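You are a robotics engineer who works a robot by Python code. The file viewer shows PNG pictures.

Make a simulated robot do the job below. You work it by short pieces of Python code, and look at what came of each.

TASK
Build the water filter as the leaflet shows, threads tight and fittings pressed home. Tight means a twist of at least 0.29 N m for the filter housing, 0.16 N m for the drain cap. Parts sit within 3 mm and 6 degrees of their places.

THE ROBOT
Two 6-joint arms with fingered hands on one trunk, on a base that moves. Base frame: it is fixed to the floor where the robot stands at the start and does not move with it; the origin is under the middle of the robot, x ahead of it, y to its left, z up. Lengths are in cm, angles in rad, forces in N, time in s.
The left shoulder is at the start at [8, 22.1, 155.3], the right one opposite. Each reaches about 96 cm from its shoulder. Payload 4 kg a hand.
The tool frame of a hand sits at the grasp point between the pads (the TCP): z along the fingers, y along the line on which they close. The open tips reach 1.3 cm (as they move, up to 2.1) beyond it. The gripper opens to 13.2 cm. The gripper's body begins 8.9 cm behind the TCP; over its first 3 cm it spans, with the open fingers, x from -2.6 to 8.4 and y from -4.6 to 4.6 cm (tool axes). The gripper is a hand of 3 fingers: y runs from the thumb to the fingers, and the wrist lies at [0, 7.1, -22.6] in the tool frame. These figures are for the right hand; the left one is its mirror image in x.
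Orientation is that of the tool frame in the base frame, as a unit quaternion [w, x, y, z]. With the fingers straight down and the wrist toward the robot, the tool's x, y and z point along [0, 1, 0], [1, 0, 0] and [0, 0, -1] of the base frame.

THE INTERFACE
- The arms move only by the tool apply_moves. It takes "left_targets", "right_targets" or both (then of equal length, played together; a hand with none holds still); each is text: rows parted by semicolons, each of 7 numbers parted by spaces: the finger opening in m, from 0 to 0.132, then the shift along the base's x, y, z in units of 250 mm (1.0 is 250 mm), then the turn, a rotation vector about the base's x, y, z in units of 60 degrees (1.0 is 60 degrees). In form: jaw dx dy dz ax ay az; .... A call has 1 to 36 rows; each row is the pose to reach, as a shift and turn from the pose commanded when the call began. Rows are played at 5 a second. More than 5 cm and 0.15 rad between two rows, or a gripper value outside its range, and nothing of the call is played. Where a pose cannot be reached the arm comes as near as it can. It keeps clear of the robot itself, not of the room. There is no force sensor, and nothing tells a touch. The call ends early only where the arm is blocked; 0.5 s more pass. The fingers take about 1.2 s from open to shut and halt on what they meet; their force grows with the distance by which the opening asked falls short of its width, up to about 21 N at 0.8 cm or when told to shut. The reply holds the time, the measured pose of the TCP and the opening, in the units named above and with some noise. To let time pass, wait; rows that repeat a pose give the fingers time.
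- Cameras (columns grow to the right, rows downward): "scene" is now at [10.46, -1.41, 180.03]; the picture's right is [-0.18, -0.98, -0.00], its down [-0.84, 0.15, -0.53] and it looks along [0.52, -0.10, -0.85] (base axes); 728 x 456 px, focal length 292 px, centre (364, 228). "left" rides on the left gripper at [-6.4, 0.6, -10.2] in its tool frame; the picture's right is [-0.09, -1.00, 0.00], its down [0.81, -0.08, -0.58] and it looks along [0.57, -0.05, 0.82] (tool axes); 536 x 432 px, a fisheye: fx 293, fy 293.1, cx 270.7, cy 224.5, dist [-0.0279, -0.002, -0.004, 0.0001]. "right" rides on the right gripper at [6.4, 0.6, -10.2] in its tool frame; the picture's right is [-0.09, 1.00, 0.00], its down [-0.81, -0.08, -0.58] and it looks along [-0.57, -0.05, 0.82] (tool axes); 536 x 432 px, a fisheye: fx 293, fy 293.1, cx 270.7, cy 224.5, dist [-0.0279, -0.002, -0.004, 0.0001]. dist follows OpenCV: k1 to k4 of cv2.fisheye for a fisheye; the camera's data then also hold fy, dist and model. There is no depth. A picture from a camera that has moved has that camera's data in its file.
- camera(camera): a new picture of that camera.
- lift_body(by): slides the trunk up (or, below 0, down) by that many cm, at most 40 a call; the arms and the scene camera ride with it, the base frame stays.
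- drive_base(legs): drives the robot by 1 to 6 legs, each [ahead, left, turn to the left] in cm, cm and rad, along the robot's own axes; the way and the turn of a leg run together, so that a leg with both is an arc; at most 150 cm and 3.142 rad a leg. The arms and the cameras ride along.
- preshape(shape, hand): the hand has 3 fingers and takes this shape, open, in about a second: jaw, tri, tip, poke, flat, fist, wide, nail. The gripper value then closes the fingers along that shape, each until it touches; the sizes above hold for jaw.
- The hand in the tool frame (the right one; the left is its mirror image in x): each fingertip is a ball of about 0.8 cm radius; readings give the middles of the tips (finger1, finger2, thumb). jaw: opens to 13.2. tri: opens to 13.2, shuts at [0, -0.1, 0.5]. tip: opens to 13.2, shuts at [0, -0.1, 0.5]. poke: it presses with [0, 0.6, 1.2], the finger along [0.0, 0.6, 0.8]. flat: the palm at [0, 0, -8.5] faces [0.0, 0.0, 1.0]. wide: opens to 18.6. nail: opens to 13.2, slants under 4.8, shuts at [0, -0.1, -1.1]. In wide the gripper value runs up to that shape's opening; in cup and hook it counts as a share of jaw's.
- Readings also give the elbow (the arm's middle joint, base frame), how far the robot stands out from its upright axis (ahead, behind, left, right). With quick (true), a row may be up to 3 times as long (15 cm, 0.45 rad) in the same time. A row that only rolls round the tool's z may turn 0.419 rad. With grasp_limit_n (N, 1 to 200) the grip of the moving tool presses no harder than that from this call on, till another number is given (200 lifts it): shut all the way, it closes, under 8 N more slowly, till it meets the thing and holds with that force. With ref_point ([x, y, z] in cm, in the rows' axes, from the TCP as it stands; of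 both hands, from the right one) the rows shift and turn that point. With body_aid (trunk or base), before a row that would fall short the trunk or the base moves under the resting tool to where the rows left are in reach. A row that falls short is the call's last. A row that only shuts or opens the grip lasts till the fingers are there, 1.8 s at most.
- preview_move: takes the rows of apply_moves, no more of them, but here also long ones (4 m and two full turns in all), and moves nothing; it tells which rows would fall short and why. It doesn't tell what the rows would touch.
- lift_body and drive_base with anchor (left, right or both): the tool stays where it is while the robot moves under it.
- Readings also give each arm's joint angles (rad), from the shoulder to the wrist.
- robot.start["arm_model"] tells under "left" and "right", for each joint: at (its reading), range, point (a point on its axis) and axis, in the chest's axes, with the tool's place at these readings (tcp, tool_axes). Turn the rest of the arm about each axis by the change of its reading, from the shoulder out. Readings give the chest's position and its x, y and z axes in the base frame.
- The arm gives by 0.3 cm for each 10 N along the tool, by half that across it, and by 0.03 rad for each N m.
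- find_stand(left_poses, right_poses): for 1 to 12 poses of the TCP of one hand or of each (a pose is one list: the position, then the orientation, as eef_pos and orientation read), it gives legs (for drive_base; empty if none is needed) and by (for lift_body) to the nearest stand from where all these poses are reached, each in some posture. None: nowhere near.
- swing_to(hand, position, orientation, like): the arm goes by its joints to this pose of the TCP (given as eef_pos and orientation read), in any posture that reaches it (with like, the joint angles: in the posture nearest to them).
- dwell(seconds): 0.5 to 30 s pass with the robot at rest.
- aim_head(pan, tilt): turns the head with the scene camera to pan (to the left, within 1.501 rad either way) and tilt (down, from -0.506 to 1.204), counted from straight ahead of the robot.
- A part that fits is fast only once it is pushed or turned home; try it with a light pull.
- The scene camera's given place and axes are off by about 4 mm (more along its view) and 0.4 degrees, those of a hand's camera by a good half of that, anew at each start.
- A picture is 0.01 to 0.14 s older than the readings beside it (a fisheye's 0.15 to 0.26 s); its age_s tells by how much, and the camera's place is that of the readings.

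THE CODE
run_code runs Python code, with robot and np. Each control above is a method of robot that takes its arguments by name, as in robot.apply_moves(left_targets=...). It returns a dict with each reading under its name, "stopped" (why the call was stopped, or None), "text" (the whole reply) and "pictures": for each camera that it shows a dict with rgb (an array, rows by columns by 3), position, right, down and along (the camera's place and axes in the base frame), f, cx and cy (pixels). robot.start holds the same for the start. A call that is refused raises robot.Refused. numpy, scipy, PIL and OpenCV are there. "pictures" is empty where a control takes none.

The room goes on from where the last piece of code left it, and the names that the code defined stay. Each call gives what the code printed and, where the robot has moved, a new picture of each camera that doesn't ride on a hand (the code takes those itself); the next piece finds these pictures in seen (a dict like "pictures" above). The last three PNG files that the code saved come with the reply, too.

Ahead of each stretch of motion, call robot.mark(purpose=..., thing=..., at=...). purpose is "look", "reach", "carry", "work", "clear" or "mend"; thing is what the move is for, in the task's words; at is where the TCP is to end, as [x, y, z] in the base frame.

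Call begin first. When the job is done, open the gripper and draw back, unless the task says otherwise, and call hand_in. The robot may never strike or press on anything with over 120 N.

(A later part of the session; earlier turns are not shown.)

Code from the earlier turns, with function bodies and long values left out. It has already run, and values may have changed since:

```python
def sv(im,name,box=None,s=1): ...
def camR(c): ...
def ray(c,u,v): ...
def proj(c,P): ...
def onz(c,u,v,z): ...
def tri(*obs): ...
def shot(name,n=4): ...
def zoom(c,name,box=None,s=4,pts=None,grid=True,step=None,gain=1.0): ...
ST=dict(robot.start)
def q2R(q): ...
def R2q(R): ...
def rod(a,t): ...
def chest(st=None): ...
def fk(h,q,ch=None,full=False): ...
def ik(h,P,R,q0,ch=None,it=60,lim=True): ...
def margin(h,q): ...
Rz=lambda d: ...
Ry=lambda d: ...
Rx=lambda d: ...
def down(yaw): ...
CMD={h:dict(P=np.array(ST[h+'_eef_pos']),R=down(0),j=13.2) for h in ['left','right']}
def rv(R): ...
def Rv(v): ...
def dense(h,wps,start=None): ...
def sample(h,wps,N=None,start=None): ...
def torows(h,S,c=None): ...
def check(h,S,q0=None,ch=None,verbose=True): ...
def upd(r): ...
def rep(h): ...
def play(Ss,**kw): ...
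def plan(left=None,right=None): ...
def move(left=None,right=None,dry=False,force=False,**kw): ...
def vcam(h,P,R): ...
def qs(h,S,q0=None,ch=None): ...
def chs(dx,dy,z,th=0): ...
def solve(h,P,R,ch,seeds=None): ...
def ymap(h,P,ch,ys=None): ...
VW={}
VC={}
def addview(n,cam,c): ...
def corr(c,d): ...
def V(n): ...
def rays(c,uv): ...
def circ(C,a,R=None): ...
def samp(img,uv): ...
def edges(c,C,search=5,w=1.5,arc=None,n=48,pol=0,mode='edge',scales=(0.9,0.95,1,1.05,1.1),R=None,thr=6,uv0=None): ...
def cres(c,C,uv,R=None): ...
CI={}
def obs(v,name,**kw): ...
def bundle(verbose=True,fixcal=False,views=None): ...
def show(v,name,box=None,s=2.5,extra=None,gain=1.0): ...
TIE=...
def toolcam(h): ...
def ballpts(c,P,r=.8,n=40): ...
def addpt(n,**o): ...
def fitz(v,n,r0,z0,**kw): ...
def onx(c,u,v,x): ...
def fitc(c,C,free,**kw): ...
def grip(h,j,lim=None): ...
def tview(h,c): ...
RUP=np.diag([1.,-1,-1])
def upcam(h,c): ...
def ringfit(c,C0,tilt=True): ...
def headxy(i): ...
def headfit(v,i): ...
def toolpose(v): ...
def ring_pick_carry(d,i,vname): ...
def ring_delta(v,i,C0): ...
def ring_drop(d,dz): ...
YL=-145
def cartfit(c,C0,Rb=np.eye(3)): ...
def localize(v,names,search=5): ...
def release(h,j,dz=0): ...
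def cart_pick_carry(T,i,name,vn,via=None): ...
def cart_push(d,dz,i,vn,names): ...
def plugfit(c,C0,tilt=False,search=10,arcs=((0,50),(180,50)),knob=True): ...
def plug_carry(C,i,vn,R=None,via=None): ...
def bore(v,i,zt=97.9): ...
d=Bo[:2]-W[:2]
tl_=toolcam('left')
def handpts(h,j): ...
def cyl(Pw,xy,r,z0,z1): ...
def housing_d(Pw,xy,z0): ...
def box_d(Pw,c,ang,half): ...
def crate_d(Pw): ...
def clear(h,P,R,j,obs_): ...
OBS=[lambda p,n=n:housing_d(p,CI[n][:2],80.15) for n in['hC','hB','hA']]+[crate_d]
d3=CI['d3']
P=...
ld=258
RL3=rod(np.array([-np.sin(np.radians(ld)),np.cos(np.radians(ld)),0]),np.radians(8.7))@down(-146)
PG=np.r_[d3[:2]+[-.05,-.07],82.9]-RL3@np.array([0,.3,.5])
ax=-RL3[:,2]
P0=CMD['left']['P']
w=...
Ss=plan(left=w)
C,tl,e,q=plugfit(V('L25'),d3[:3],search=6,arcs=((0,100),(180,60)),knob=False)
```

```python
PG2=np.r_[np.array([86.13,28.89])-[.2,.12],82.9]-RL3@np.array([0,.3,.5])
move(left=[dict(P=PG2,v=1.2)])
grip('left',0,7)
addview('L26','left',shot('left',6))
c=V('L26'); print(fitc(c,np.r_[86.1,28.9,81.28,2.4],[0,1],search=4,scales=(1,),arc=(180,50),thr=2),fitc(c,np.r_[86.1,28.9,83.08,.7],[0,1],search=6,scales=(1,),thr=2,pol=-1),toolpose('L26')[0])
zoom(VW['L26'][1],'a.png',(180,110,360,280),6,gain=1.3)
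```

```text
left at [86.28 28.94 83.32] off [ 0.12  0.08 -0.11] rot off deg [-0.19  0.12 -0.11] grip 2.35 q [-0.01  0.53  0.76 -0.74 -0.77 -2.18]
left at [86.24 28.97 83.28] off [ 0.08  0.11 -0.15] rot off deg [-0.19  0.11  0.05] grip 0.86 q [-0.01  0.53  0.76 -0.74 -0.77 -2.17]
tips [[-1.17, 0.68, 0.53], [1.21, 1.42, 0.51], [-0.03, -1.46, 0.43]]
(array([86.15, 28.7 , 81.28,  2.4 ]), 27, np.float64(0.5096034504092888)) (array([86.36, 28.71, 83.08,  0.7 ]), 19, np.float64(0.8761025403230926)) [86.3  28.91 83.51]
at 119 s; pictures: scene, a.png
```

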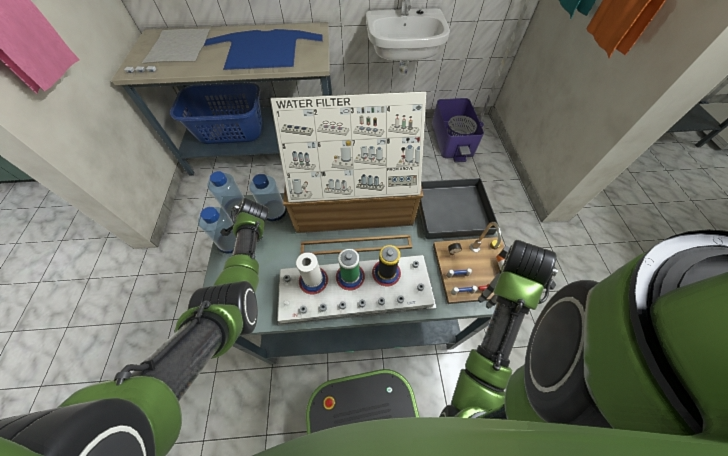

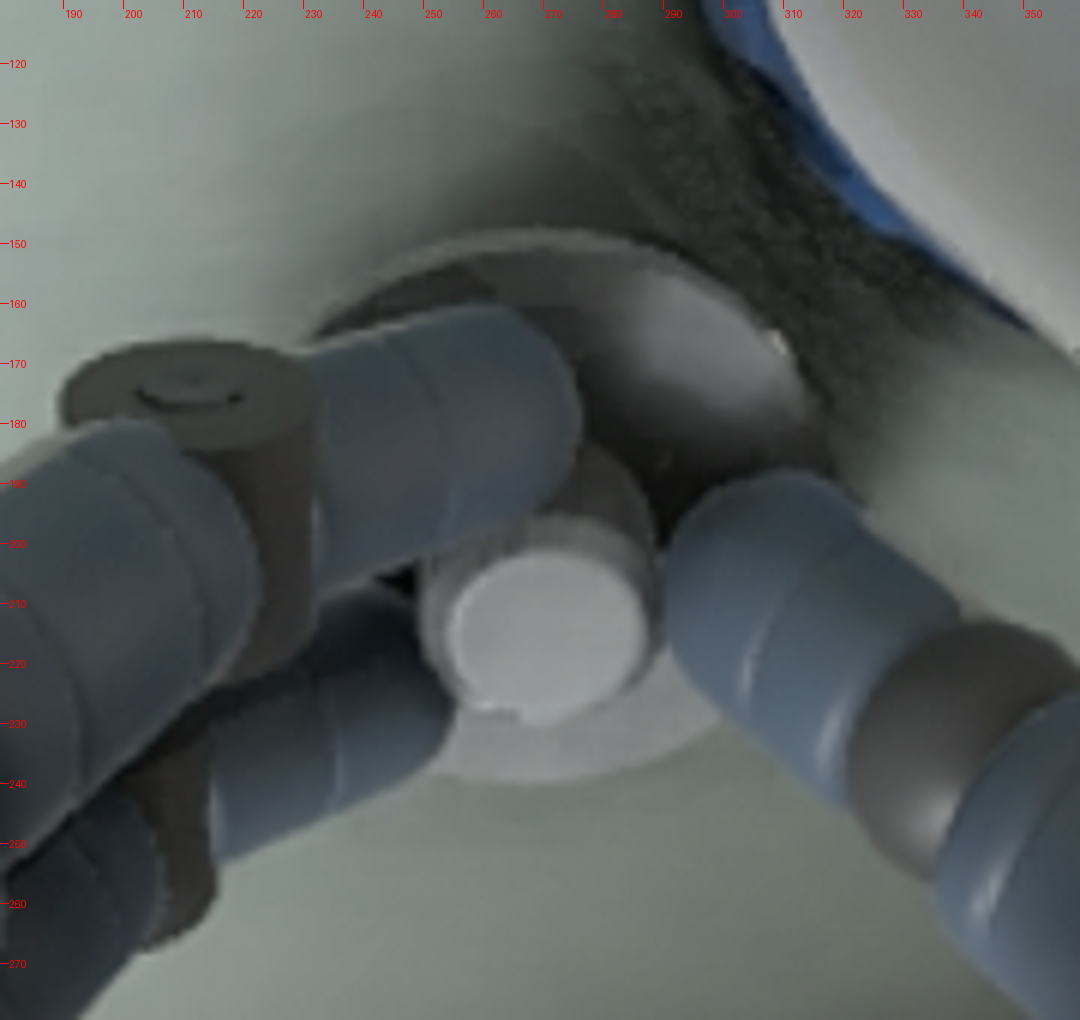

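```python
H=headxy(1); Rp=down(YL); C=np.array([.25,-.2,-1.5]); off=Rp@(RUP@C); G=H-off[:2]+[-.2,0]; P0=CMD['left']['P']
robot.mark(purpose='carry',thing='cartridge plug',at=[G[0],G[1],99.7])
w=[dict(P=P0+[-.8,-1.5,4.5],v=2,b=2),dict(P=[76,19,100],R=Rp,b=2),dict(P=[G[0],G[1],103],b=2),dict(P=[G[0],G[1],101.5],v=1.5)]
Ss=plan(left=w); check('left',Ss['left']); print([round(float(clear('left',P,R,1,OBS)[0]),1) for P,R,j in Ss['left']])
play(Ss); print(ST['left_fingertips'])
addview('L27','left',shot('left',8)); localize('L27',['p1','p2','p3','pg'])
zoom(VW['L27'][1],'a.png',(190,100,350,260),7,gain=1.3)
```

```text
left 13 rows; margin 0.32 err 0.0001 max dq 0.18 elbow z min 111 q [-0.47  0.07  1.99 -0.6  -1.67 -2.25]
[1.1, 1.8, 2.4, 3.5, 5.8, 8.8, 9.4, 10.0, 11.7, 14.2, 16.9, 17.8, 17.5]
left at [ 65.05   8.93 101.58] off [0.05 0.08 0.08] rot off deg [-0.   -0.   -0.03] grip 0.89 q [-0.47  0.07  2.01 -0.6  -1.67 -2.25]
[[-1.19, 0.75, 0.42], [1.21, 1.42, 0.51], [0.02, -1.34, 0.34]]
L27 VC [-0.02  0.08 -0.04 -0.01 -0.    0.  ] {'p1': 0.02, 'p2': 0.05, 'p3': 0.04, 'pg': 0.03}
at 123 s; pictures: scene, a.png
```

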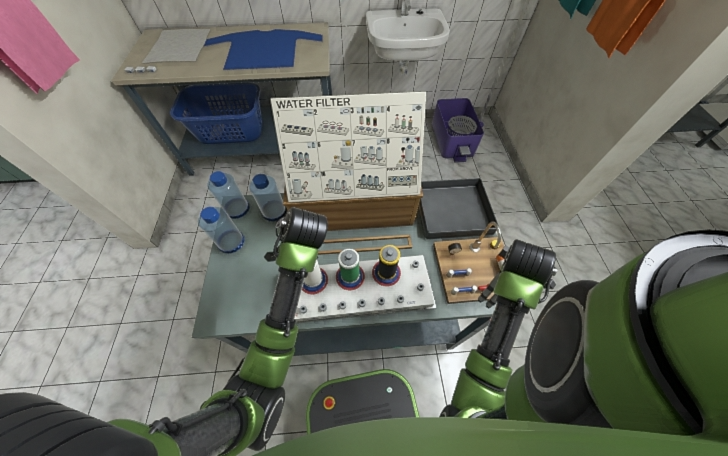

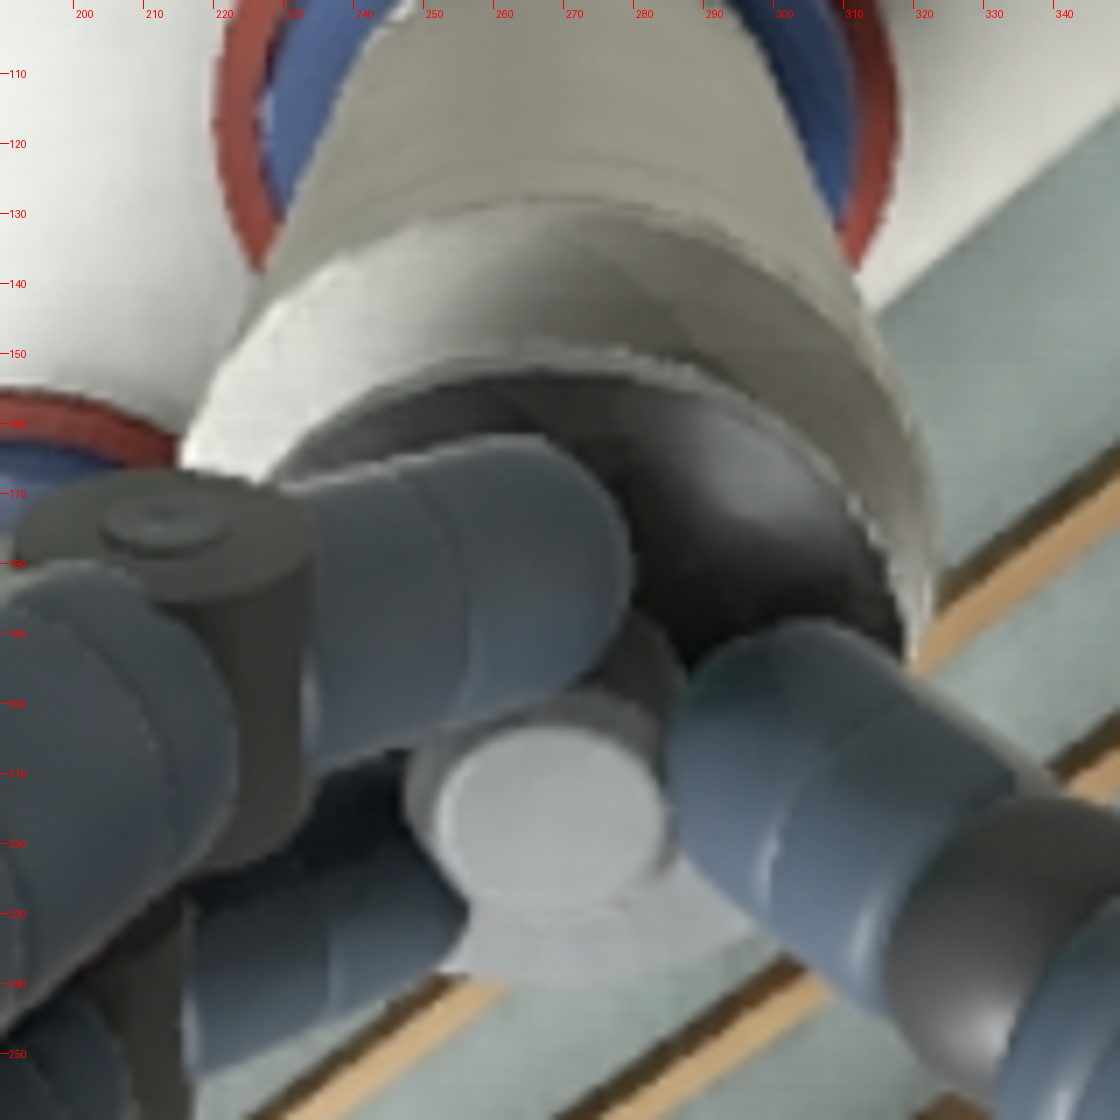

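```python
u=upcam('left',VW['L27'][1])
Cn,_,e=fitc(u,np.r_[.3,-.25,-1.55,2.4],[0,1],search=2,scales=(1,),arc=(180,50),thr=2,pol=1); print(Cn,e, onz(u,268,239.5,-1.55),onz(u,268,152.3,-1.55))
Kn,_,e=fitc(u,np.r_[.3,-.25,-.15,.7],[0,1],search=4,scales=(1,),thr=2,pol=-1); print(Kn,e)
P,R=toolpose('L27'); W=P+R@(RUP@Cn[:3]); print(P,CMD['left']['P'],W)
Bo=fitc(V('L27'),np.r_[headxy(1),97.9,2.85],[0,1],search=3,scales=(1,),arc=(180,90),w=1.5,thr=2); print(Bo,headxy(1),bore('L27',1))
```

```text
[ 0.26 -0.31 -1.55  2.4 ] 0.44919724119465776 [ 2.64 -0.05 -1.55] [-2.07 -0.47 -1.55]
[ 0.36 -0.25 -0.15  0.7 ] 0.22954182918148872
[ 65.12   8.94 101.69] [ 65.     8.85 101.5 ] [ 65.03   8.55 100.14]
(array([65.08,  8.48, 97.9 ,  2.85]), 37, np.float64(0.5279798611320324)) [65.18  8.53] (array([65.17,  8.41, 96.6 ,  2.88]), 18, np.float64(0.8086611960250832))
at 123 s; pictures: none, as the robot has not moved
```

```python
P0=CMD['left']['P']+np.r_[.07,-.05,0]
move(left=[dict(P=P0+[0,0,-2.15],v=.7)])
addview('L28','left',shot('left',6)); print(ST['left_fingertips'])
localize('L28',['p1','p2','p3','pg']); P,R=toolpose('L28'); print('tool',P,CMD['left']['P'])
zoom(VW['L28'][1],'a.png',(180,100,360,280),6,gain=1.3)
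print(' '*30+''.join('%-9d'%y for y in range(0,360,90)))
for dx,dy,z,th in [(17,0,148.5,0),(17,0,158.5,0),(17,0,140,0),(20,0,146,0),(22,3,150,-10)]:
    ch=chs(dx,dy,z,th); print('stand',dx,dy,z,th)
    for h,P in [('left',[102.2,35.7,98]),('left',[98.3,21.3,98]),('left',[87.2,37.2,98]),('left',[65,8.4,118.5]),('left',[64,-3.4,118.5]),('left',[63,-15,118.5]),('left',[65,8.4,102]),('left',[64,-3.4,102]),('left',[63,-15,102])]:
        print('%-30s'%(h+str(P))+ymap(h,P,ch))
```

```text
left at [65.22  8.86 99.63] off [0.15 0.06 0.28] rot off deg [-0.11 -0.2  -0.03] grip 0.92 q [-0.47  0.05  1.97 -0.6  -1.62 -2.22]
[[-1.2, 0.62, 0.42], [1.14, 1.25, 0.54], [0.05, -1.4, 0.34]]
L28 VC [-0.04  0.1   0.01 -0.02  0.01 -0.03] {'p1': 0.04, 'p2': 0.02, 'p3': 0.05, 'pg': 0.02}
tool [65.19  8.91 99.7 ] [65.07  8.8  99.35]
                              0        90       180      270      
stand 17 0 148.5 0
left[102.2, 35.7, 98]         ....................................
left[98.3, 21.3, 98]          .................#.#................
left[87.2, 37.2, 98]          ......##########+.##########........
left[65, 8.4, 118.5]          ................+++...+++...........
left[64, -3.4, 118.5]         ................+++#+..+#++.........
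left[63, -15, 118.5]          ................++###+..+###++......
left[65, 8.4, 102]            ............+######+.+######+.......
left[64, -3.4, 102]           .............+#######..#######+.....
left[63, -15, 102]            .............+########..########+...
stand 17 0 158.5 0
left[102.2, 35.7, 98]         ....................................
left[98.3, 21.3, 98]          ....................................
left[87.2, 37.2, 98]          ...........#####+.######............
left[65, 8.4, 118.5]          .............+#####+.+#####+........
left[64, -3.4, 118.5]         ..............+#####+..######+......
left[63, -15, 118.5]          ..............+######+..#######+....
left[65, 8.4, 102]            .........++########+.#########+.....
left[64, -3.4, 102]           ..........++#########.+#########+...
left[63, -15, 102]            ..........++##########.+##########++
stand 17 0 140 0
left[102.2, 35.7, 98]         ....................................
left[98.3, 21.3, 98]          .............#####.+####............
left[87.2, 37.2, 98]          ...++++#########..##########+++.....
left[65, 8.4, 118.5]          ....................................
left[64, -3.4, 118.5]         ....................................
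left[63, -15, 118.5]          ...................+++..+++.........
left[65, 8.4, 102]            .............++####+.+####++........
left[64, -3.4, 102]           ..............++####+..#####+.......
left[63, -15, 102]            ..............++#####+..######+.....
stand 20 0 146 0
left[102.2, 35.7, 98]         ....................................
left[98.3, 21.3, 98]          ............######.+#####...........
left[87.2, 37.2, 98]          ..++++##########..##########+++.....
left[65, 8.4, 118.5]          ....................................
left[64, -3.4, 118.5]         ..................+++..+++..........
left[63, -15, 118.5]          .................+++#+..+##++.......
left[65, 8.4, 102]            ............++#####+.+######+.......
left[64, -3.4, 102]           .............++######..######++.....
left[63, -15, 102]            ..............+#######..+######++...
stand 22 3 150 -10
left[102.2, 35.7, 98]         ............#####.#####.............
left[98.3, 21.3, 98]          .........#########.+########........
left[87.2, 37.2, 98]          .....++#########..##########+.......
left[65, 8.4, 118.5]          .................+++..+++...........
left[64, -3.4, 118.5]         ..................++++..++++........
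left[63, -15, 118.5]          .................++###+..+##++......
left[65, 8.4, 102]            ............+#######..#######+......
left[64, -3.4, 102]           ..............+######+.+#######+....
left[63, -15, 102]            ..............+########.+#######++..
at 124 s; pictures: scene, a.png
```

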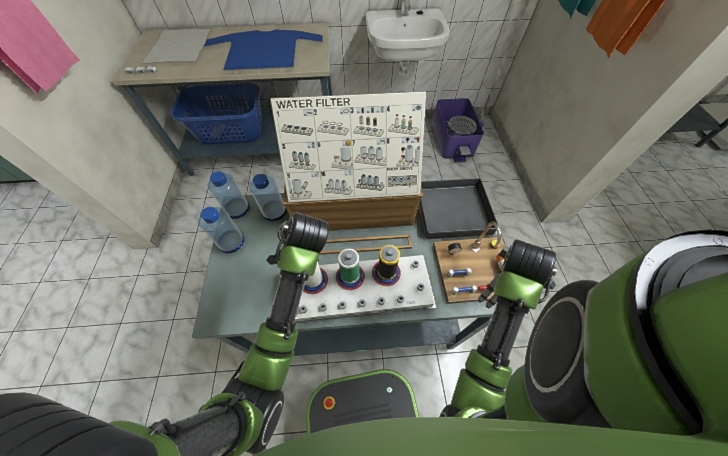

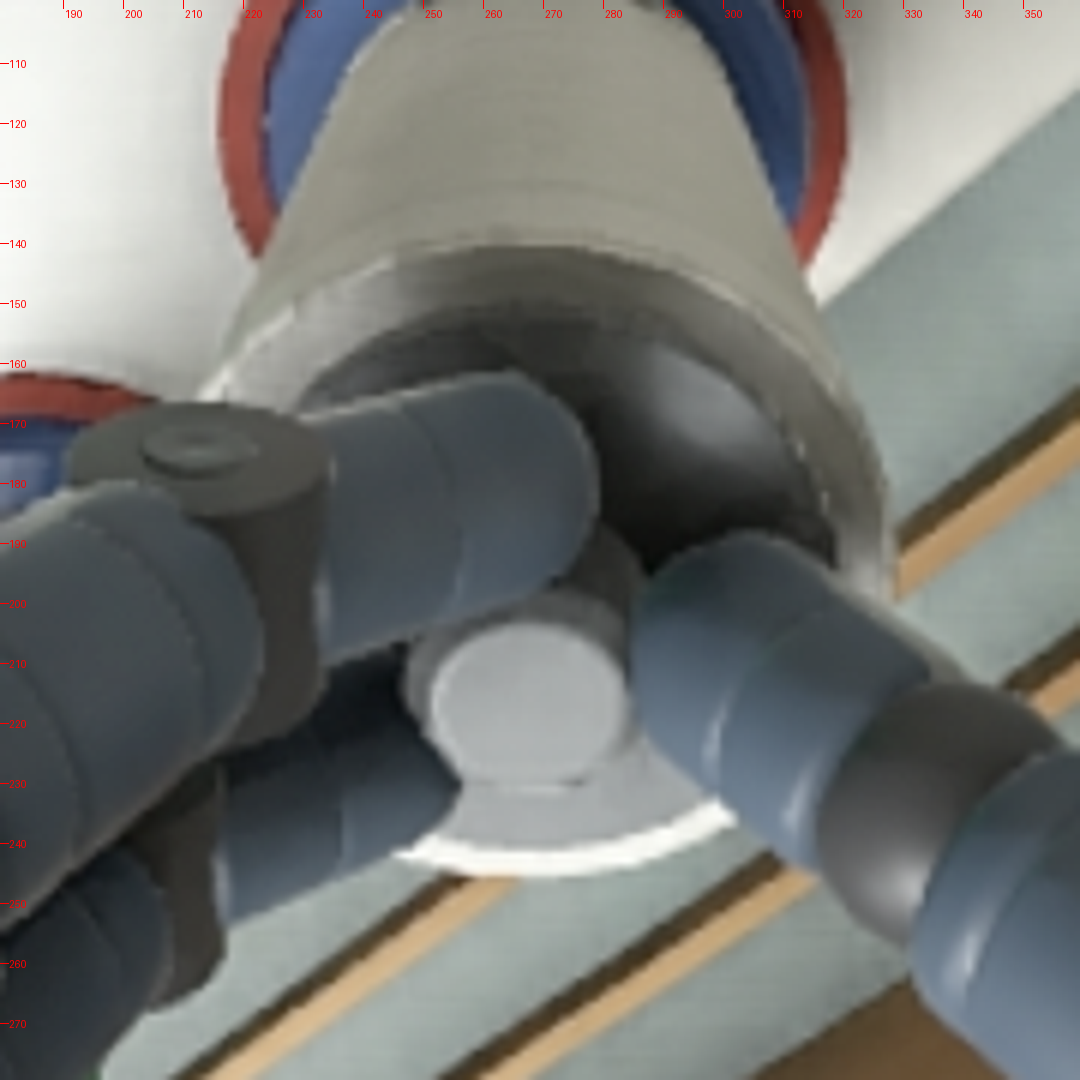

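```python
print(ST['robot x, y, heading'],ST['chest position'],ST['trunk travel left (down, up)'])
print(' '*30+''.join('%-9d'%y for y in range(0,360,90)))
for dx,dy,th in [(20,2,-6),(21,6,-6),(19,8,-10)]:
  for z in (146,152,158.5):
    ch=chs(dx,dy,z,th); print('stand',dx,dy,z,th)
    L=[('left',[102.2,35.7,98]),('left',[98.3,21.3,98])]
    if z>155: L+=[('left',[87.2,37.2,98]),('left',[65,8.4,118.5]),('left',[64,-3.4,118.5]),('left',[63,-15,118.5]),('left',[65,8.4,102]),('left',[64,-3.4,102]),('left',[63,-15,102]),('right',[67,16.7,91]),('right',[68,-55.5,84])]
    for h,P in L: print('%-30s'%(h+str(P))+ymap(h,P,ch))
addview('S5','scene',shot('scene',4)); zoom(VW['S5'][1],'a.png',(180,300,540,456),3.5)
for u,v in [(362,372),(320,385),(400,374)]: print(onz(V('S5'),u,v,25))
for u,v in [(270,357),(450,345)]: print('shelf',onz(V('S5'),u,v,20),onz(V('S5'),u,v,12))
```

```text
[17.1, -0.09, -0.005] [17.3, -0.19, 148.24] [-73.5, 10.5]
                              0        90       180      270      
stand 20 2 146 -6
left[102.2, 35.7, 98]         ..............###.###...............
left[98.3, 21.3, 98]          ..........########.+#######.........
stand 20 2 152 -6
left[102.2, 35.7, 98]         ....................................
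left[98.3, 21.3, 98]          .............#####.+#####...........
stand 20 2 158.5 -6
left[102.2, 35.7, 98]         ....................................
left[98.3, 21.3, 98]          .................#.#................
left[87.2, 37.2, 98]          ......##########+.##########........
left[65, 8.4, 118.5]          ..............+####+..#####+........
left[64, -3.4, 118.5]         ...............+#####+.+#####+......
left[63, -15, 118.5]          ...............+######+.+######+....
left[65, 8.4, 102]            ..........+#########.+########+.....
left[64, -3.4, 102]           ...........+#########+.#########+...
left[63, -15, 102]            ...........++#########+.+#########++
right[67, 16.7, 91]           ..............########.#########....
right[68, -55.5, 84]          ..........####.####.................
stand 21 6 146 -6
left[102.2, 35.7, 98]         ............#####.+####.............
left[98.3, 21.3, 98]          ..........########..########........
stand 21 6 152 -6
left[102.2, 35.7, 98]         ................#.+#................
left[98.3, 21.3, 98]          ............######+.######..........
stand 21 6 158.5 -6
left[102.2, 35.7, 98]         ....................................
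left[98.3, 21.3, 98]          ................##++##..............
left[87.2, 37.2, 98]          .....############.############......
left[65, 8.4, 118.5]          ..............+#####+.+####++.......
left[64, -3.4, 118.5]         ...............+#####+..#####++.....
left[63, -15, 118.5]          ...............+######+..######++...
left[65, 8.4, 102]            ...........+########+.#########+....
left[64, -3.4, 102]           ............+#########.+#########+..
left[63, -15, 102]            +..........++##########.+##########+
right[67, 16.7, 91]           ..........############.############.
right[68, -55.5, 84]          .............#+#....................
stand 19 8 146 -10
left[102.2, 35.7, 98]         .............####.+####.............
left[98.3, 21.3, 98]          ...........#######+.#######.........
stand 19 8 152 -10
left[102.2, 35.7, 98]         .................++.................
left[98.3, 21.3, 98]          .............#####+.#####...........
stand 19 8 158.5 -10
left[102.2, 35.7, 98]         ....................................
left[98.3, 21.3, 98]          .................#++#...............
left[87.2, 37.2, 98]          .....############.+###########......
left[65, 8.4, 118.5]          ..............++####+.+#####+.......
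left[64, -3.4, 118.5]         ...............+#####+..######+.....
left[63, -15, 118.5]          ...............+######+..#######+...
left[65, 8.4, 102]            ...........+#########.+########+....
left[64, -3.4, 102]           ...........++#########.+#########+..
left[63, -15, 102]            +.........++###########.+##########+
right[67, 16.7, 91]           ............#########++##########...
right[68, -55.5, 84]          ....................................
[41.51 -2.91 25.  ]
[39.78 16.57 25.  ]
[ 37.52 -19.83  25.  ]
shelf [56.67 39.81 20.  ] [58.23 41.96 12.  ]
shelf [ 45.88 -47.98  20.  ] [ 46.88 -50.41  12.  ]
at 124 s; pictures: a.png
```

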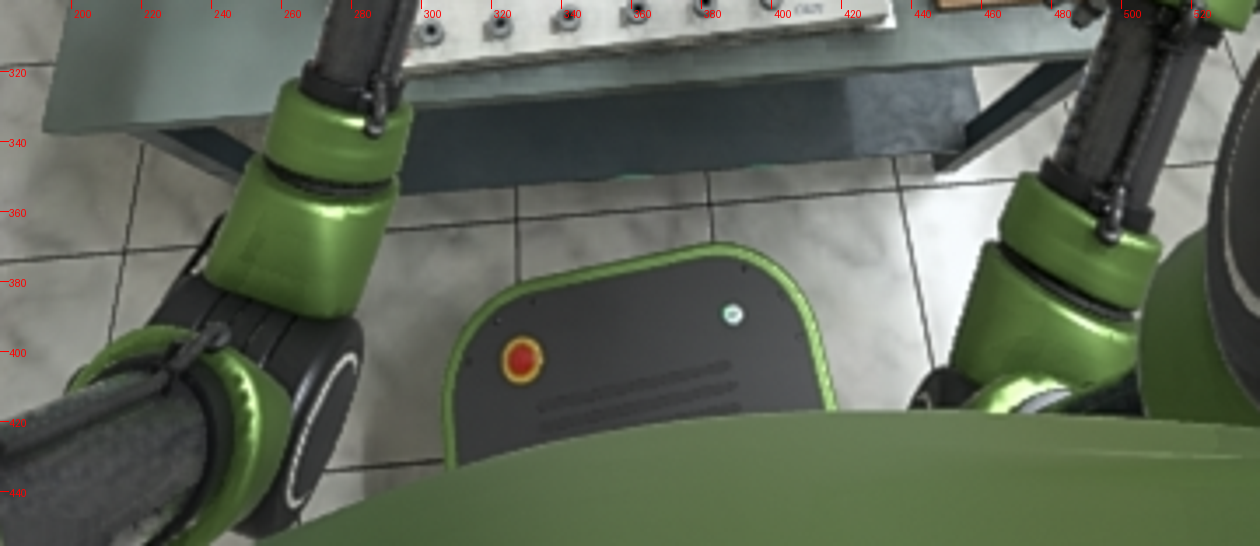

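```python
P0=CMD['left']['P']
robot.mark(purpose='clear',thing='cartridge plug',at=[P0[0],P0[1],104])
release('left',3.2,.4)
robot.mark(purpose='reach',thing='filter housing',at=[102.2,35.7,98])
move(left=[dict(P=[P0[0],P0[1],103.5],v=3,b=1.5),dict(P=[88,34,104.5],R=down(-153),j=7.2)])
def basemove(f,**kw):
    """base or trunk move without anchor: carry the commanded poses along with the measured ones"""
    old={h:(np.array(ST[h+'_eef_pos']),q2R(ST[h+'_orientation'])) for h in CMD}
    r=upd(f(**kw))
    if r['stopped']: print('STOPPED',r['stopped'])
    for h in CMD:
        if kw.get('anchor') in (h,'both'): continue
        P,R=np.array(ST[h+'_eef_pos']),q2R(ST[h+'_orientation']); th=rv(R@old[h][1].T)[2]
        CMD[h]['P']=P-OFF[h]; CMD[h]['R']=Rv([0,0,th])@CMD[h]['R']
    print(ST['robot x, y, heading'],ST['chest position'],ST['trunk travel left (down, up)']); rep('left'); rep('right'); return r
OFF={'left':np.array([.1,.05,.03]),'right':np.array([.08,-.08,.05])}
basemove(robot.drive_base,legs=[[3.6,4.1,-.117]])
addview('L29','left',shot('left',4)); zoom(VW['L29'][1],'a.png',None,2.2)
```

```text
left at [65.2   8.75 99.78] off [ 0.13 -0.05  0.03] rot off deg [-0.1   0.05 -0.03] grip 3.32 q [-0.47  0.05  1.97 -0.6  -1.63 -2.22]
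left at [ 87.98  34.27 104.45] off [-0.02  0.27 -0.05] rot off deg [-0.35  0.08  0.23] grip 7.02 q [ 0.16  0.58  1.35 -0.21 -1.26 -2.83]
[20.87, 4.01, -0.11] [21.3, 3.67, 148.26] [-73.6, 10.4]
left at [ 95.1   29.47 104.7 ] off [0.1  0.05 0.03] rot off deg [-0.32 -0.06  0.23] grip 7.02 q [ 0.16  0.57  1.35 -0.21 -1.26 -2.83]
right at [ 47.76 -41.43 100.11] off [ 0.08 -0.08  0.05] rot off deg [ 0.   -0.   -0.19] grip 13.04 q [ 0.64 -0.33  2.34 -0.18 -1.33 -2.88]
at 130 s; pictures: scene, a.png
```

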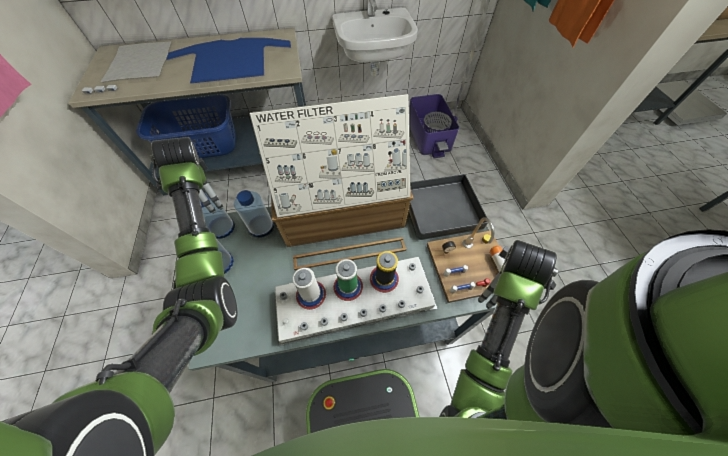

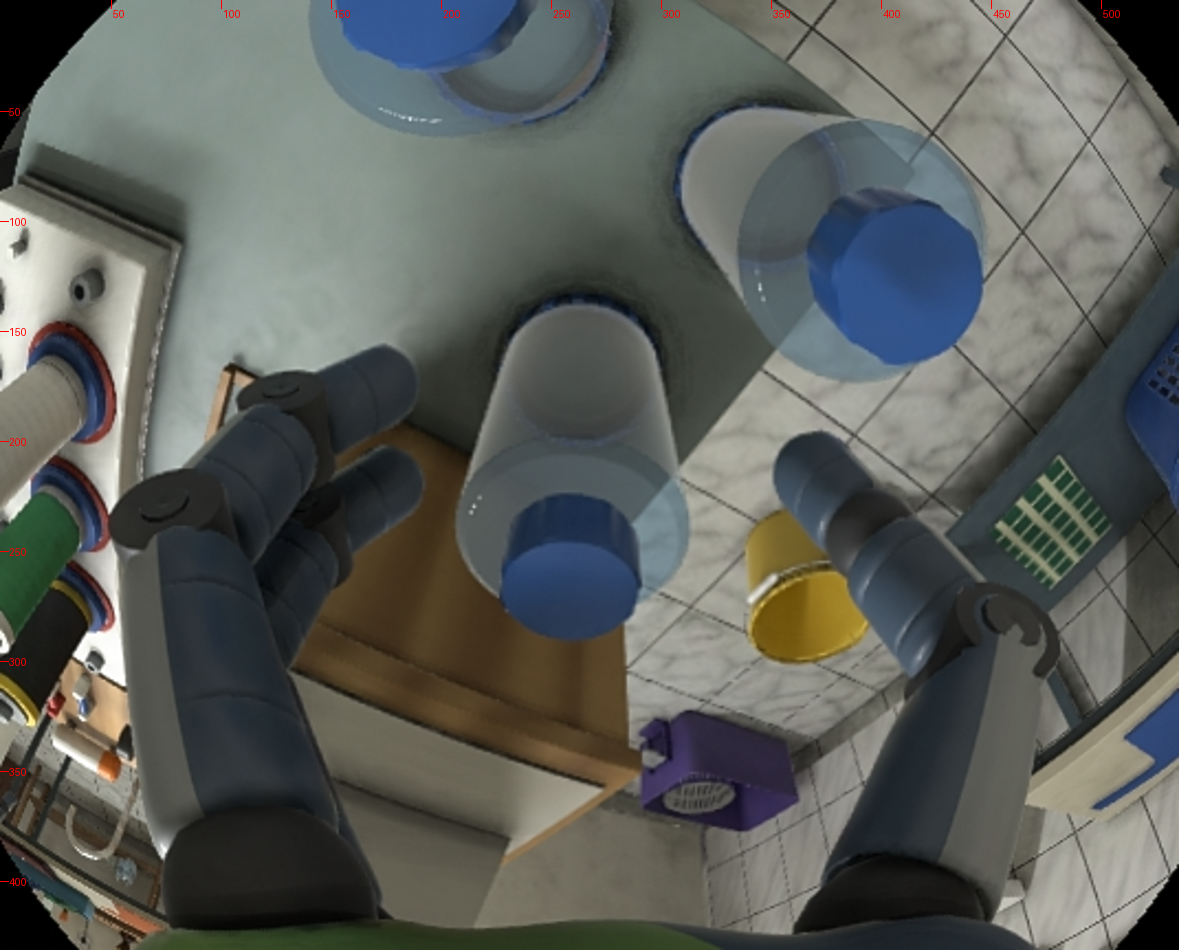

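```python
obs('L29','hA',search=4,scales=(1,),arc=(0,95),w=1.5); obs('L29','hB',search=4,scales=(1,),arc=(0,95),w=1.5); obs('L29','hC',search=4,scales=(1,),arc=(0,60),w=1.5); obs('L29','pg',search=3,scales=(1,),pol=1)
bundle(verbose=['hA','hB','hC'])
c=V('L29'); print(toolpose('L29')[0],CMD['left']['P'],VC['L29'])
print('knob foot',fitc(c,np.r_[CI['hB'][:2],96.3,2.38],[2],search=4,scales=(1,),arc=(180,60)))
print('shoulder',fitc(c,np.r_[CI['hB'][:2],95.5,4.45],[2,3],search=4,scales=(1,),arc=(180,110),thr=2))
for n in['hA','hB']: print('base',fitc(c,np.r_[CI[n][:2],80.15,4.75],[2,3],search=2,scales=(1,),arc=(180,60)),fitc(c,np.r_[CI[n][:2],80.15,4.75],[0,1],search=2,scales=(1,),arc=(180,60)))
show('L29','a.png',(195,30,460,300),4.5)
YA=-158; hA=CI['hA']; G=hA[:2]-(down(YA)@np.array([0,.2,0]))[:2]-(toolpose('L29')[0]-CMD['left']['P'])[:2]
w=[dict(P=[G[0]-.3,G[1]-.2,102],R=down(YA),b=1.5),dict(P=[G[0],G[1],98.0],v=1.8)]
move(left=w,dry=True); print(robot.preview_move(left_targets=torows('left',plan(left=w)['left']))['text'])
```

```text
cost 347.7 it 6
left [-0.17 -0.1  -0.21  0.17  0.15  0.01] sd [0.04 0.08 0.11 0.06 0.05 0.05]
right [-0.07 -0.08 -0.38  0.17  0.1   0.09] sd [0.05 0.09 0.1  0.07 0.07 0.06]
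scene [ 0.11  0.13 -0.71 -0.09 -0.03  0.08] sd [0.31 0.31 0.27 0.19 0.19 0.17]
hA     [102.02  35.62  98.95   2.38] sd [0.08 0.06 0.14] L1:0.13 L2:0.13 L3:0.07 L4:0.09 S0:0.14 S2:0.10 S3:0.09 L29:0.20
hB     [98.18 21.26 98.95  2.37] sd [0.07 0.07 0.14] R1:0.14 S0:0.16 S2:0.12 S3:0.08 L29:0.15
hC     [87.1  37.11 98.95  2.37] sd [0.08 0.05 0.14] L1:0.07 L2:0.08 L3:0.07 L4:0.06 S2:0.11 S3:0.15
[ 95.31  29.63 104.65] [ 95.    29.42 104.67] [ 0.11 -0.15 -0.02  0.11  0.14  0.04]
knob foot (array([98.18, 21.26, 96.31,  2.38]), 48, np.float64(0.16663479924702954))
shoulder (array([98.18, 21.26, 95.81,  4.53]), 31, np.float64(0.18120072317799976))
base (array([102.02,  35.62,  81.49,   4.54]), 34, np.float64(0.06995199638570854)) (array([102.44,  35.62,  80.15,   4.75]), 34, np.float64(0.07597617109733874))
base (array([98.18, 21.26, 80.67,  4.5 ]), 24, np.float64(0.9311016546406342)) (array([98.08, 20.82, 80.15,  4.75]), 24, np.float64(0.4218740915844341))
left 6 rows; margin 0.17 err 0.0001 max dq 0.21 elbow z min 120 q [ 0.24  0.85  0.67 -0.22 -0.84 -2.79]
every row is in reach
left fingertips at the last pose, as now bent (base frame): [[97.6, 35.0, 97.4], [98.5, 32.8, 97.4], [106.2, 37.3, 97.5]]
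at 130 s; pictures: scene, a.png
```

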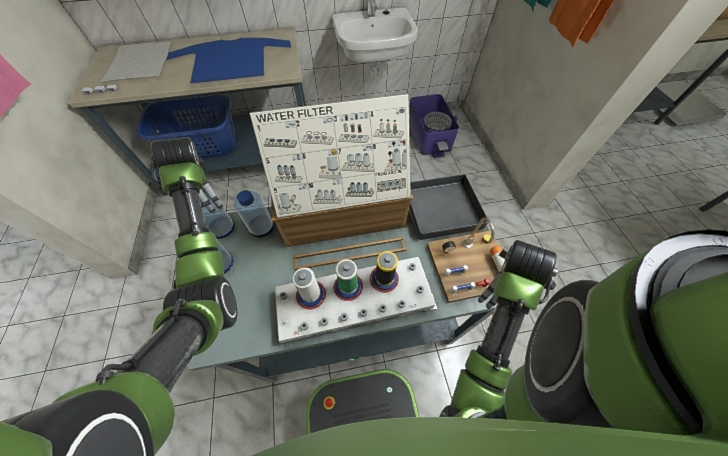

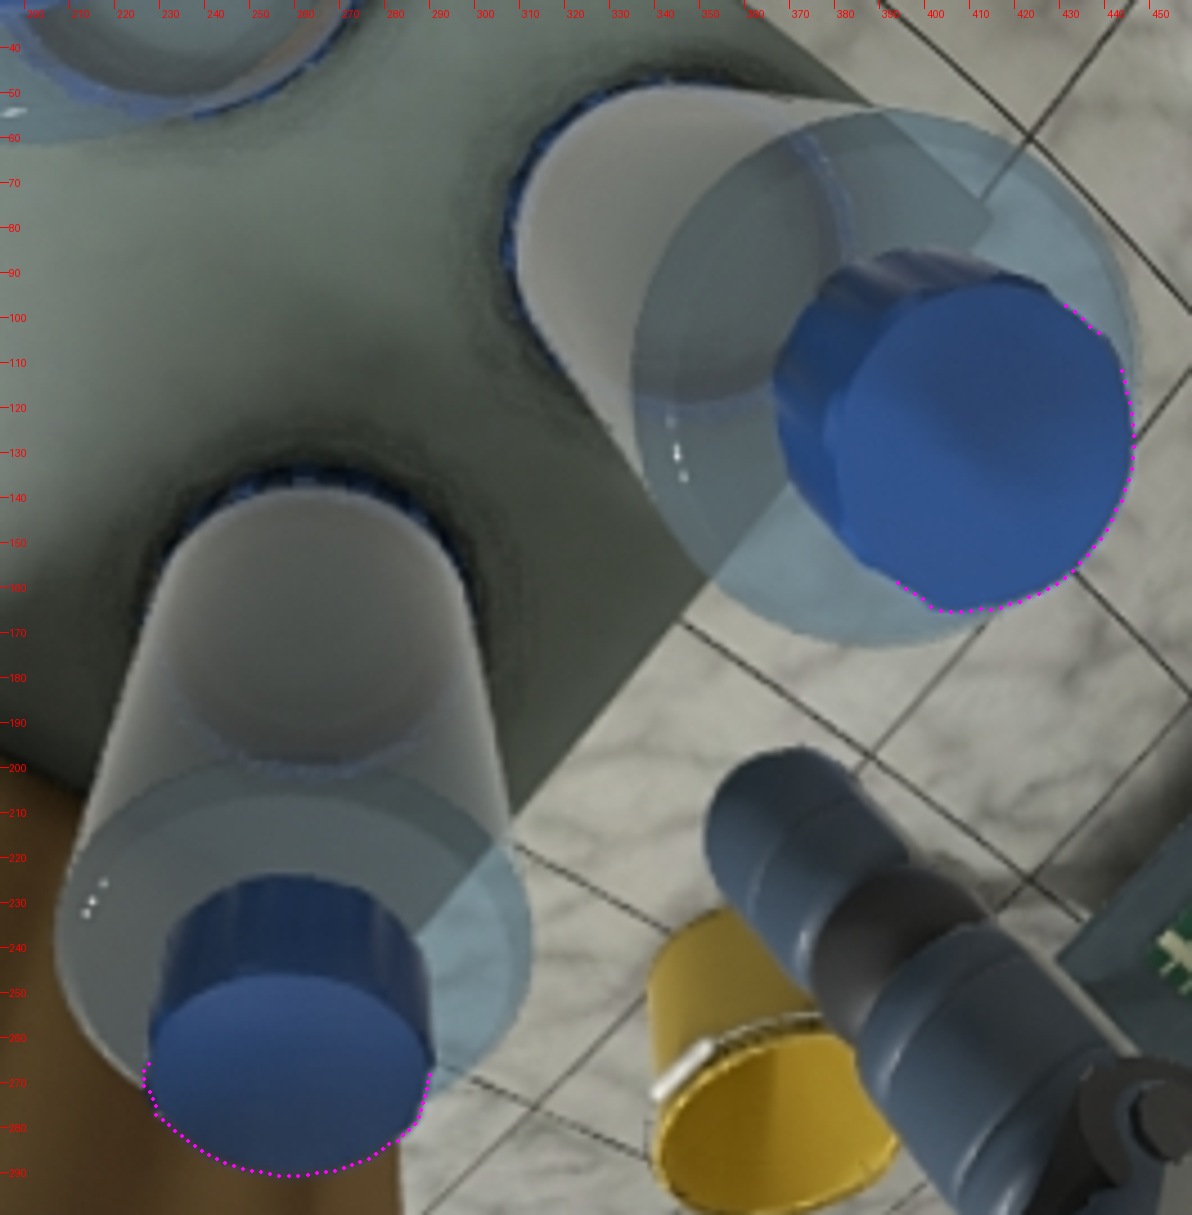

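```python
w[1]['P'][2]=98.1
move(left=w)
addview('L30','left',shot('left',3))
u=upcam('left',VW['L30'][1]); K=fitc(u,np.r_[0,-.2,.85,2.38],[0,1,2],search=10,scales=(.95,1,1.05),arc=(0,110)); print(K)
zoom(VW['L30'][1],'a.png',None,2.5)
```

```text
left at [102.18  35.78  98.07] off [ 0.29  0.3  -0.03] rot off deg [-0.54 -0.19  0.02] grip 7.03 q [ 0.25  0.83  0.7  -0.21 -0.86 -2.81]
(array([ 0.08, -0.2 ,  0.85,  2.38]), 43, np.float64(0.2148024120473122))
at 132 s; pictures: scene, a.png
```

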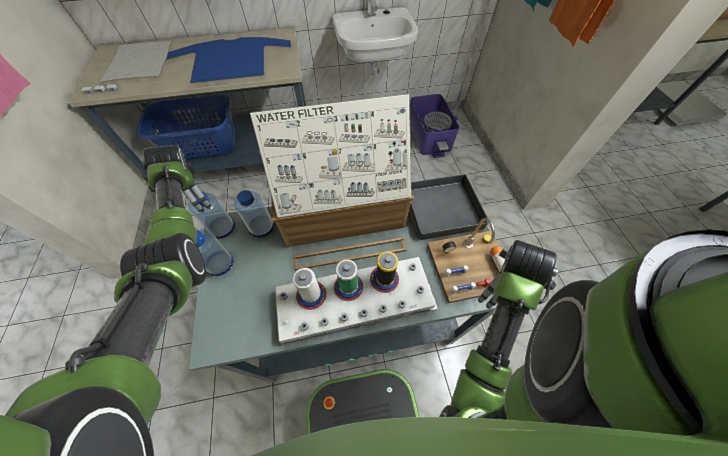

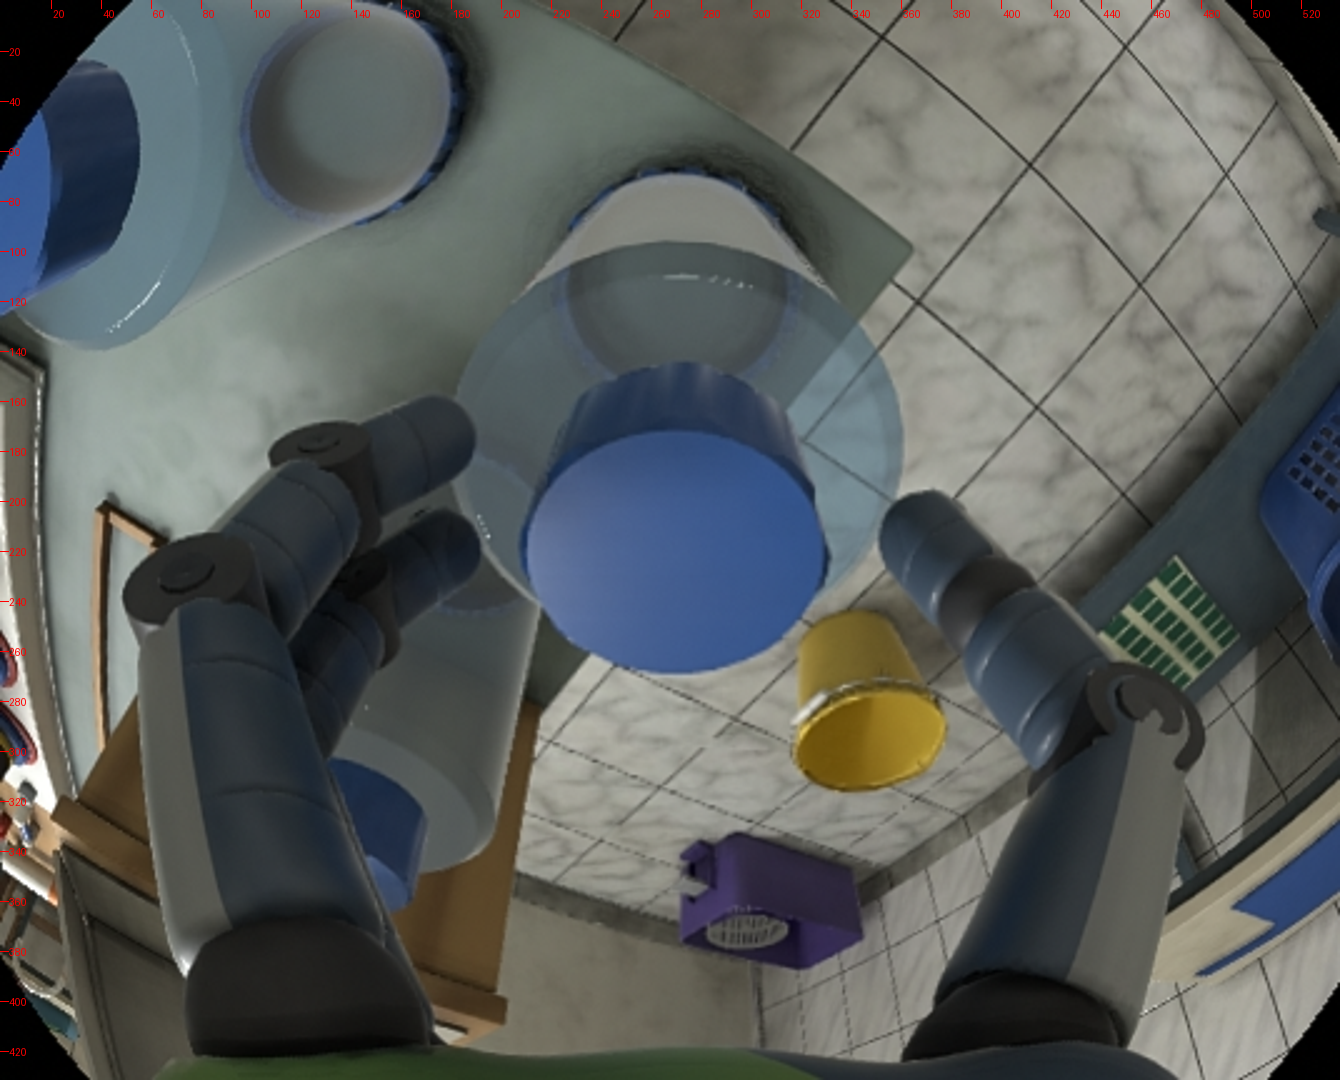

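```python
grip('left',0,200)
addview('L31','left',shot('left',4))
H=headxy(3)
robot.mark(purpose='carry',thing='filter housing',at=[H[0],H[1],103])
basemove(robot.lift_body,by=10.2)
addview('L32','left',shot('left',4))
def carried(P,R): return np.array([P+R@np.array([0,.2,z]) for z in np.linspace(2,17.9,9)])
P0=CMD['left']['P']; YP=-165
w=[dict(P=[100,35,118.7],v=3.5,b=2),dict(P=[78,24,119.5],b=3),dict(P=[H[0]+.1,H[1]+.05,119.3],R=down(YP))]
Ss=plan(left=w); check('left',Ss['left']); print(qs('left',Ss['left'])[:,4],qs('left',Ss['left'])[:,5])
print([round(float(crate_d(carried(P,R)).min()-4.8),1) for P,R,j in Ss['left']]); print([round(float(clear('left',P,R,4,[crate_d])[0]),1) for P,R,j in Ss['left']])
print([tuple(P.round(0)) for P,R,j in Ss['left']][:8])
print(robot.preview_move(left_targets=torows('left',Ss['left']))['text'])
sv(np.hstack([VW['L31'][1]['rgb'],VW['L32'][1]['rgb']])[:,:],'a.png',None,1.5)
```

```text
left at [102.16  35.72  98.06] off [ 0.27  0.24 -0.04] rot off deg [-0.57 -0.03  0.02] grip 4.32 q [ 0.24  0.83  0.7  -0.21 -0.86 -2.8 ]
tips [[-1.21, 2.87, 0.52], [1.25, 2.86, 0.53], [-0.01, -2.8, 0.28]]
[20.87, 4.01, -0.11] [21.41, 3.92, 158.23] [-83.8, 0.2]
left at [102.17  35.63 108.21] off [0.1  0.05 0.03] rot off deg [-0.54 -0.19  0.02] grip 4.32 q [ 0.24  0.83  0.72 -0.21 -0.87 -2.81]
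right at [ 47.93 -41.35 110.16] off [ 0.08 -0.08  0.05] rot off deg [-0.03  0.11 -0.19] grip 13.04 q [ 0.64 -0.33  2.34 -0.18 -1.34 -2.89]
left 21 rows; margin 0.13 err 0.0001 max dq 0.18 elbow z min 122 q [-0.92  0.42  1.75 -0.7  -1.87 -2.17]
[-0.9  -1.02 -1.13 -1.23 -1.33 -1.41 -1.48 -1.54 -1.59 -1.64 -1.67 -1.7  -1.73 -1.76 -1.79 -1.81 -1.83 -1.85 -1.86 -1.87 -1.87] [-2.8  -2.83 -2.85 -2.87 -2.87 -2.86 -2.85 -2.83 -2.81 -2.77 -2.72 -2.66 -2.6  -2.54 -2.48 -2.41 -2.35 -2.3  -2.24 -2.18 -2.17]
[18.4, 18.2, 17.9, 17.1, 15.4, 13.2, 11.0, 9.2, 8.2, 7.6, 7.2, 7.2, 8.2, 9.2, 10.1, 11.1, 12.1, 13.1, 14.1, 15.0, 15.3]
[17.8, 18.8, 19.8, 19.6, 18.8, 17.9, 17.5, 17.9, 18.1, 18.0, 17.6, 17.2, 17.5, 18.4, 19.2, 20.0, 20.9, 21.7, 22.5, 23.3, 23.6]
[(np.float64(102.0), np.float64(36.0), np.float64(109.0)), (np.float64(101.0), np.float64(35.0), np.float64(112.0)), (np.float64(101.0), np.float64(35.0), np.float64(116.0)), (np.float64(99.0), np.float64(35.0), np.float64(118.0)), (np.float64(96.0), np.float64(33.0), np.float64(119.0)), (np.float64(92.0), np.float64(31.0), np.float64(119.0)), (np.float64(89.0), np.float64(29.0), np.float64(119.0)), (np.float64(85.0), np.float64(28.0), np.float64(119.0))]
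every row is in reach
left fingertips at the last pose, as now bent (base frame): [[60.3, -14.9, 118.9], [61.0, -17.2, 118.9], [66.2, -14.6, 119.1]]
at 136 s; pictures: scene, a.png
```

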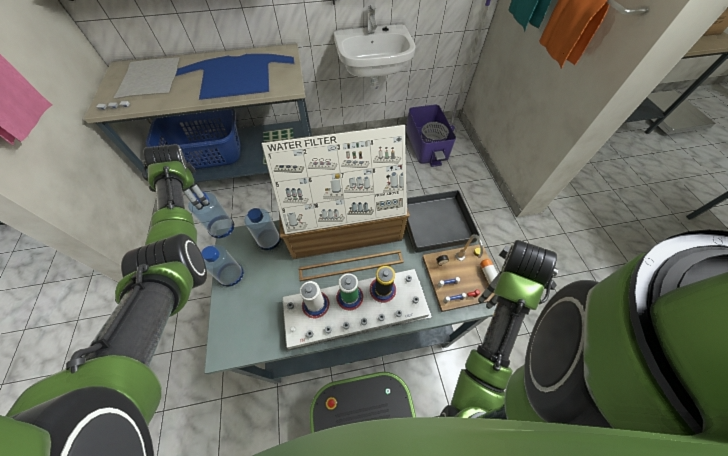

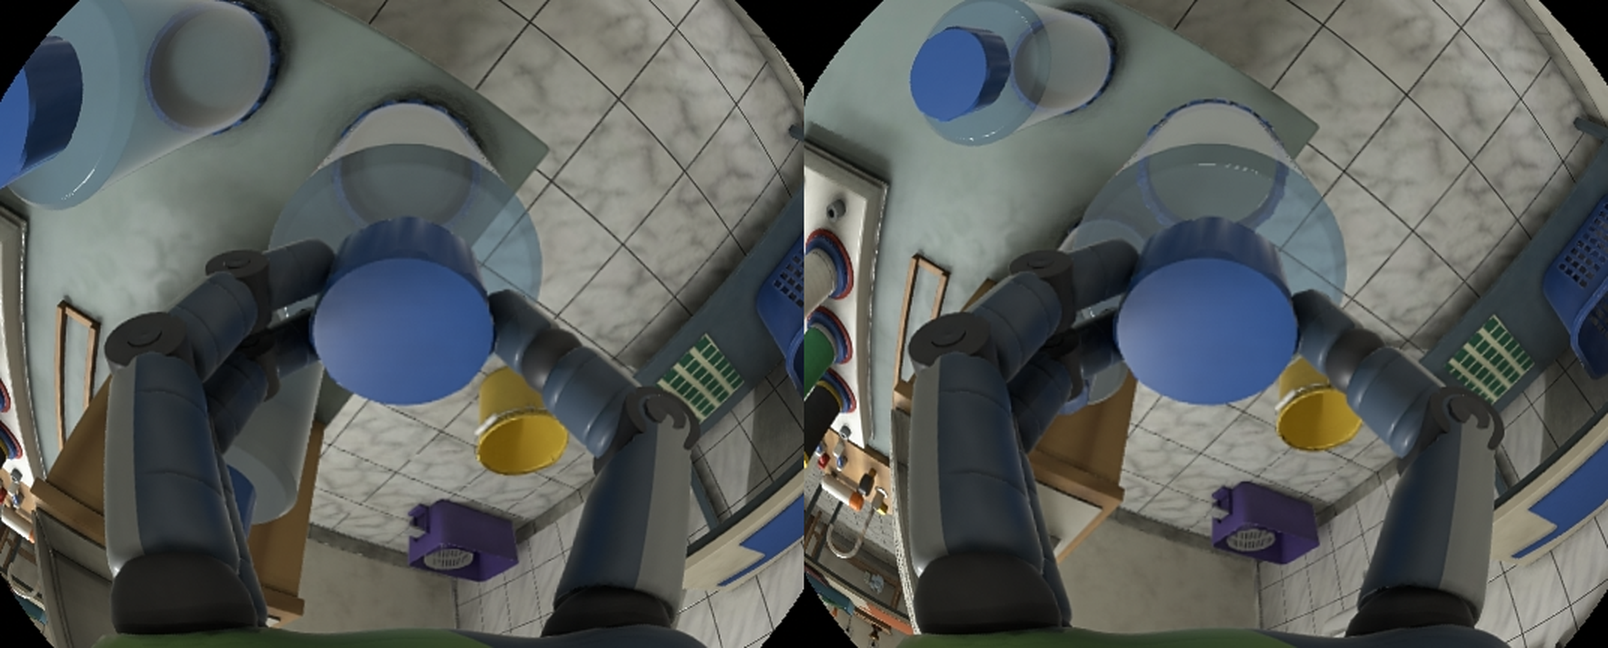

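```python
play(Ss)
addview('L33','left',shot('left',4)); addview('R18','right',shot('right',4))
zoom(VW['L33'][1],'a.png',None,2.5); zoom(VW['R18'][1],'b.png',None,2.5)
```

```text
left at [ 63.57 -15.39 119.65] off [ 0.17 -0.07  0.35] rot off deg [-0.36  0.28  0.21] grip 4.29 q [-0.92  0.41  1.77 -0.7  -1.87 -2.17]
at 142 s; pictures: scene, a.png, b.png
```

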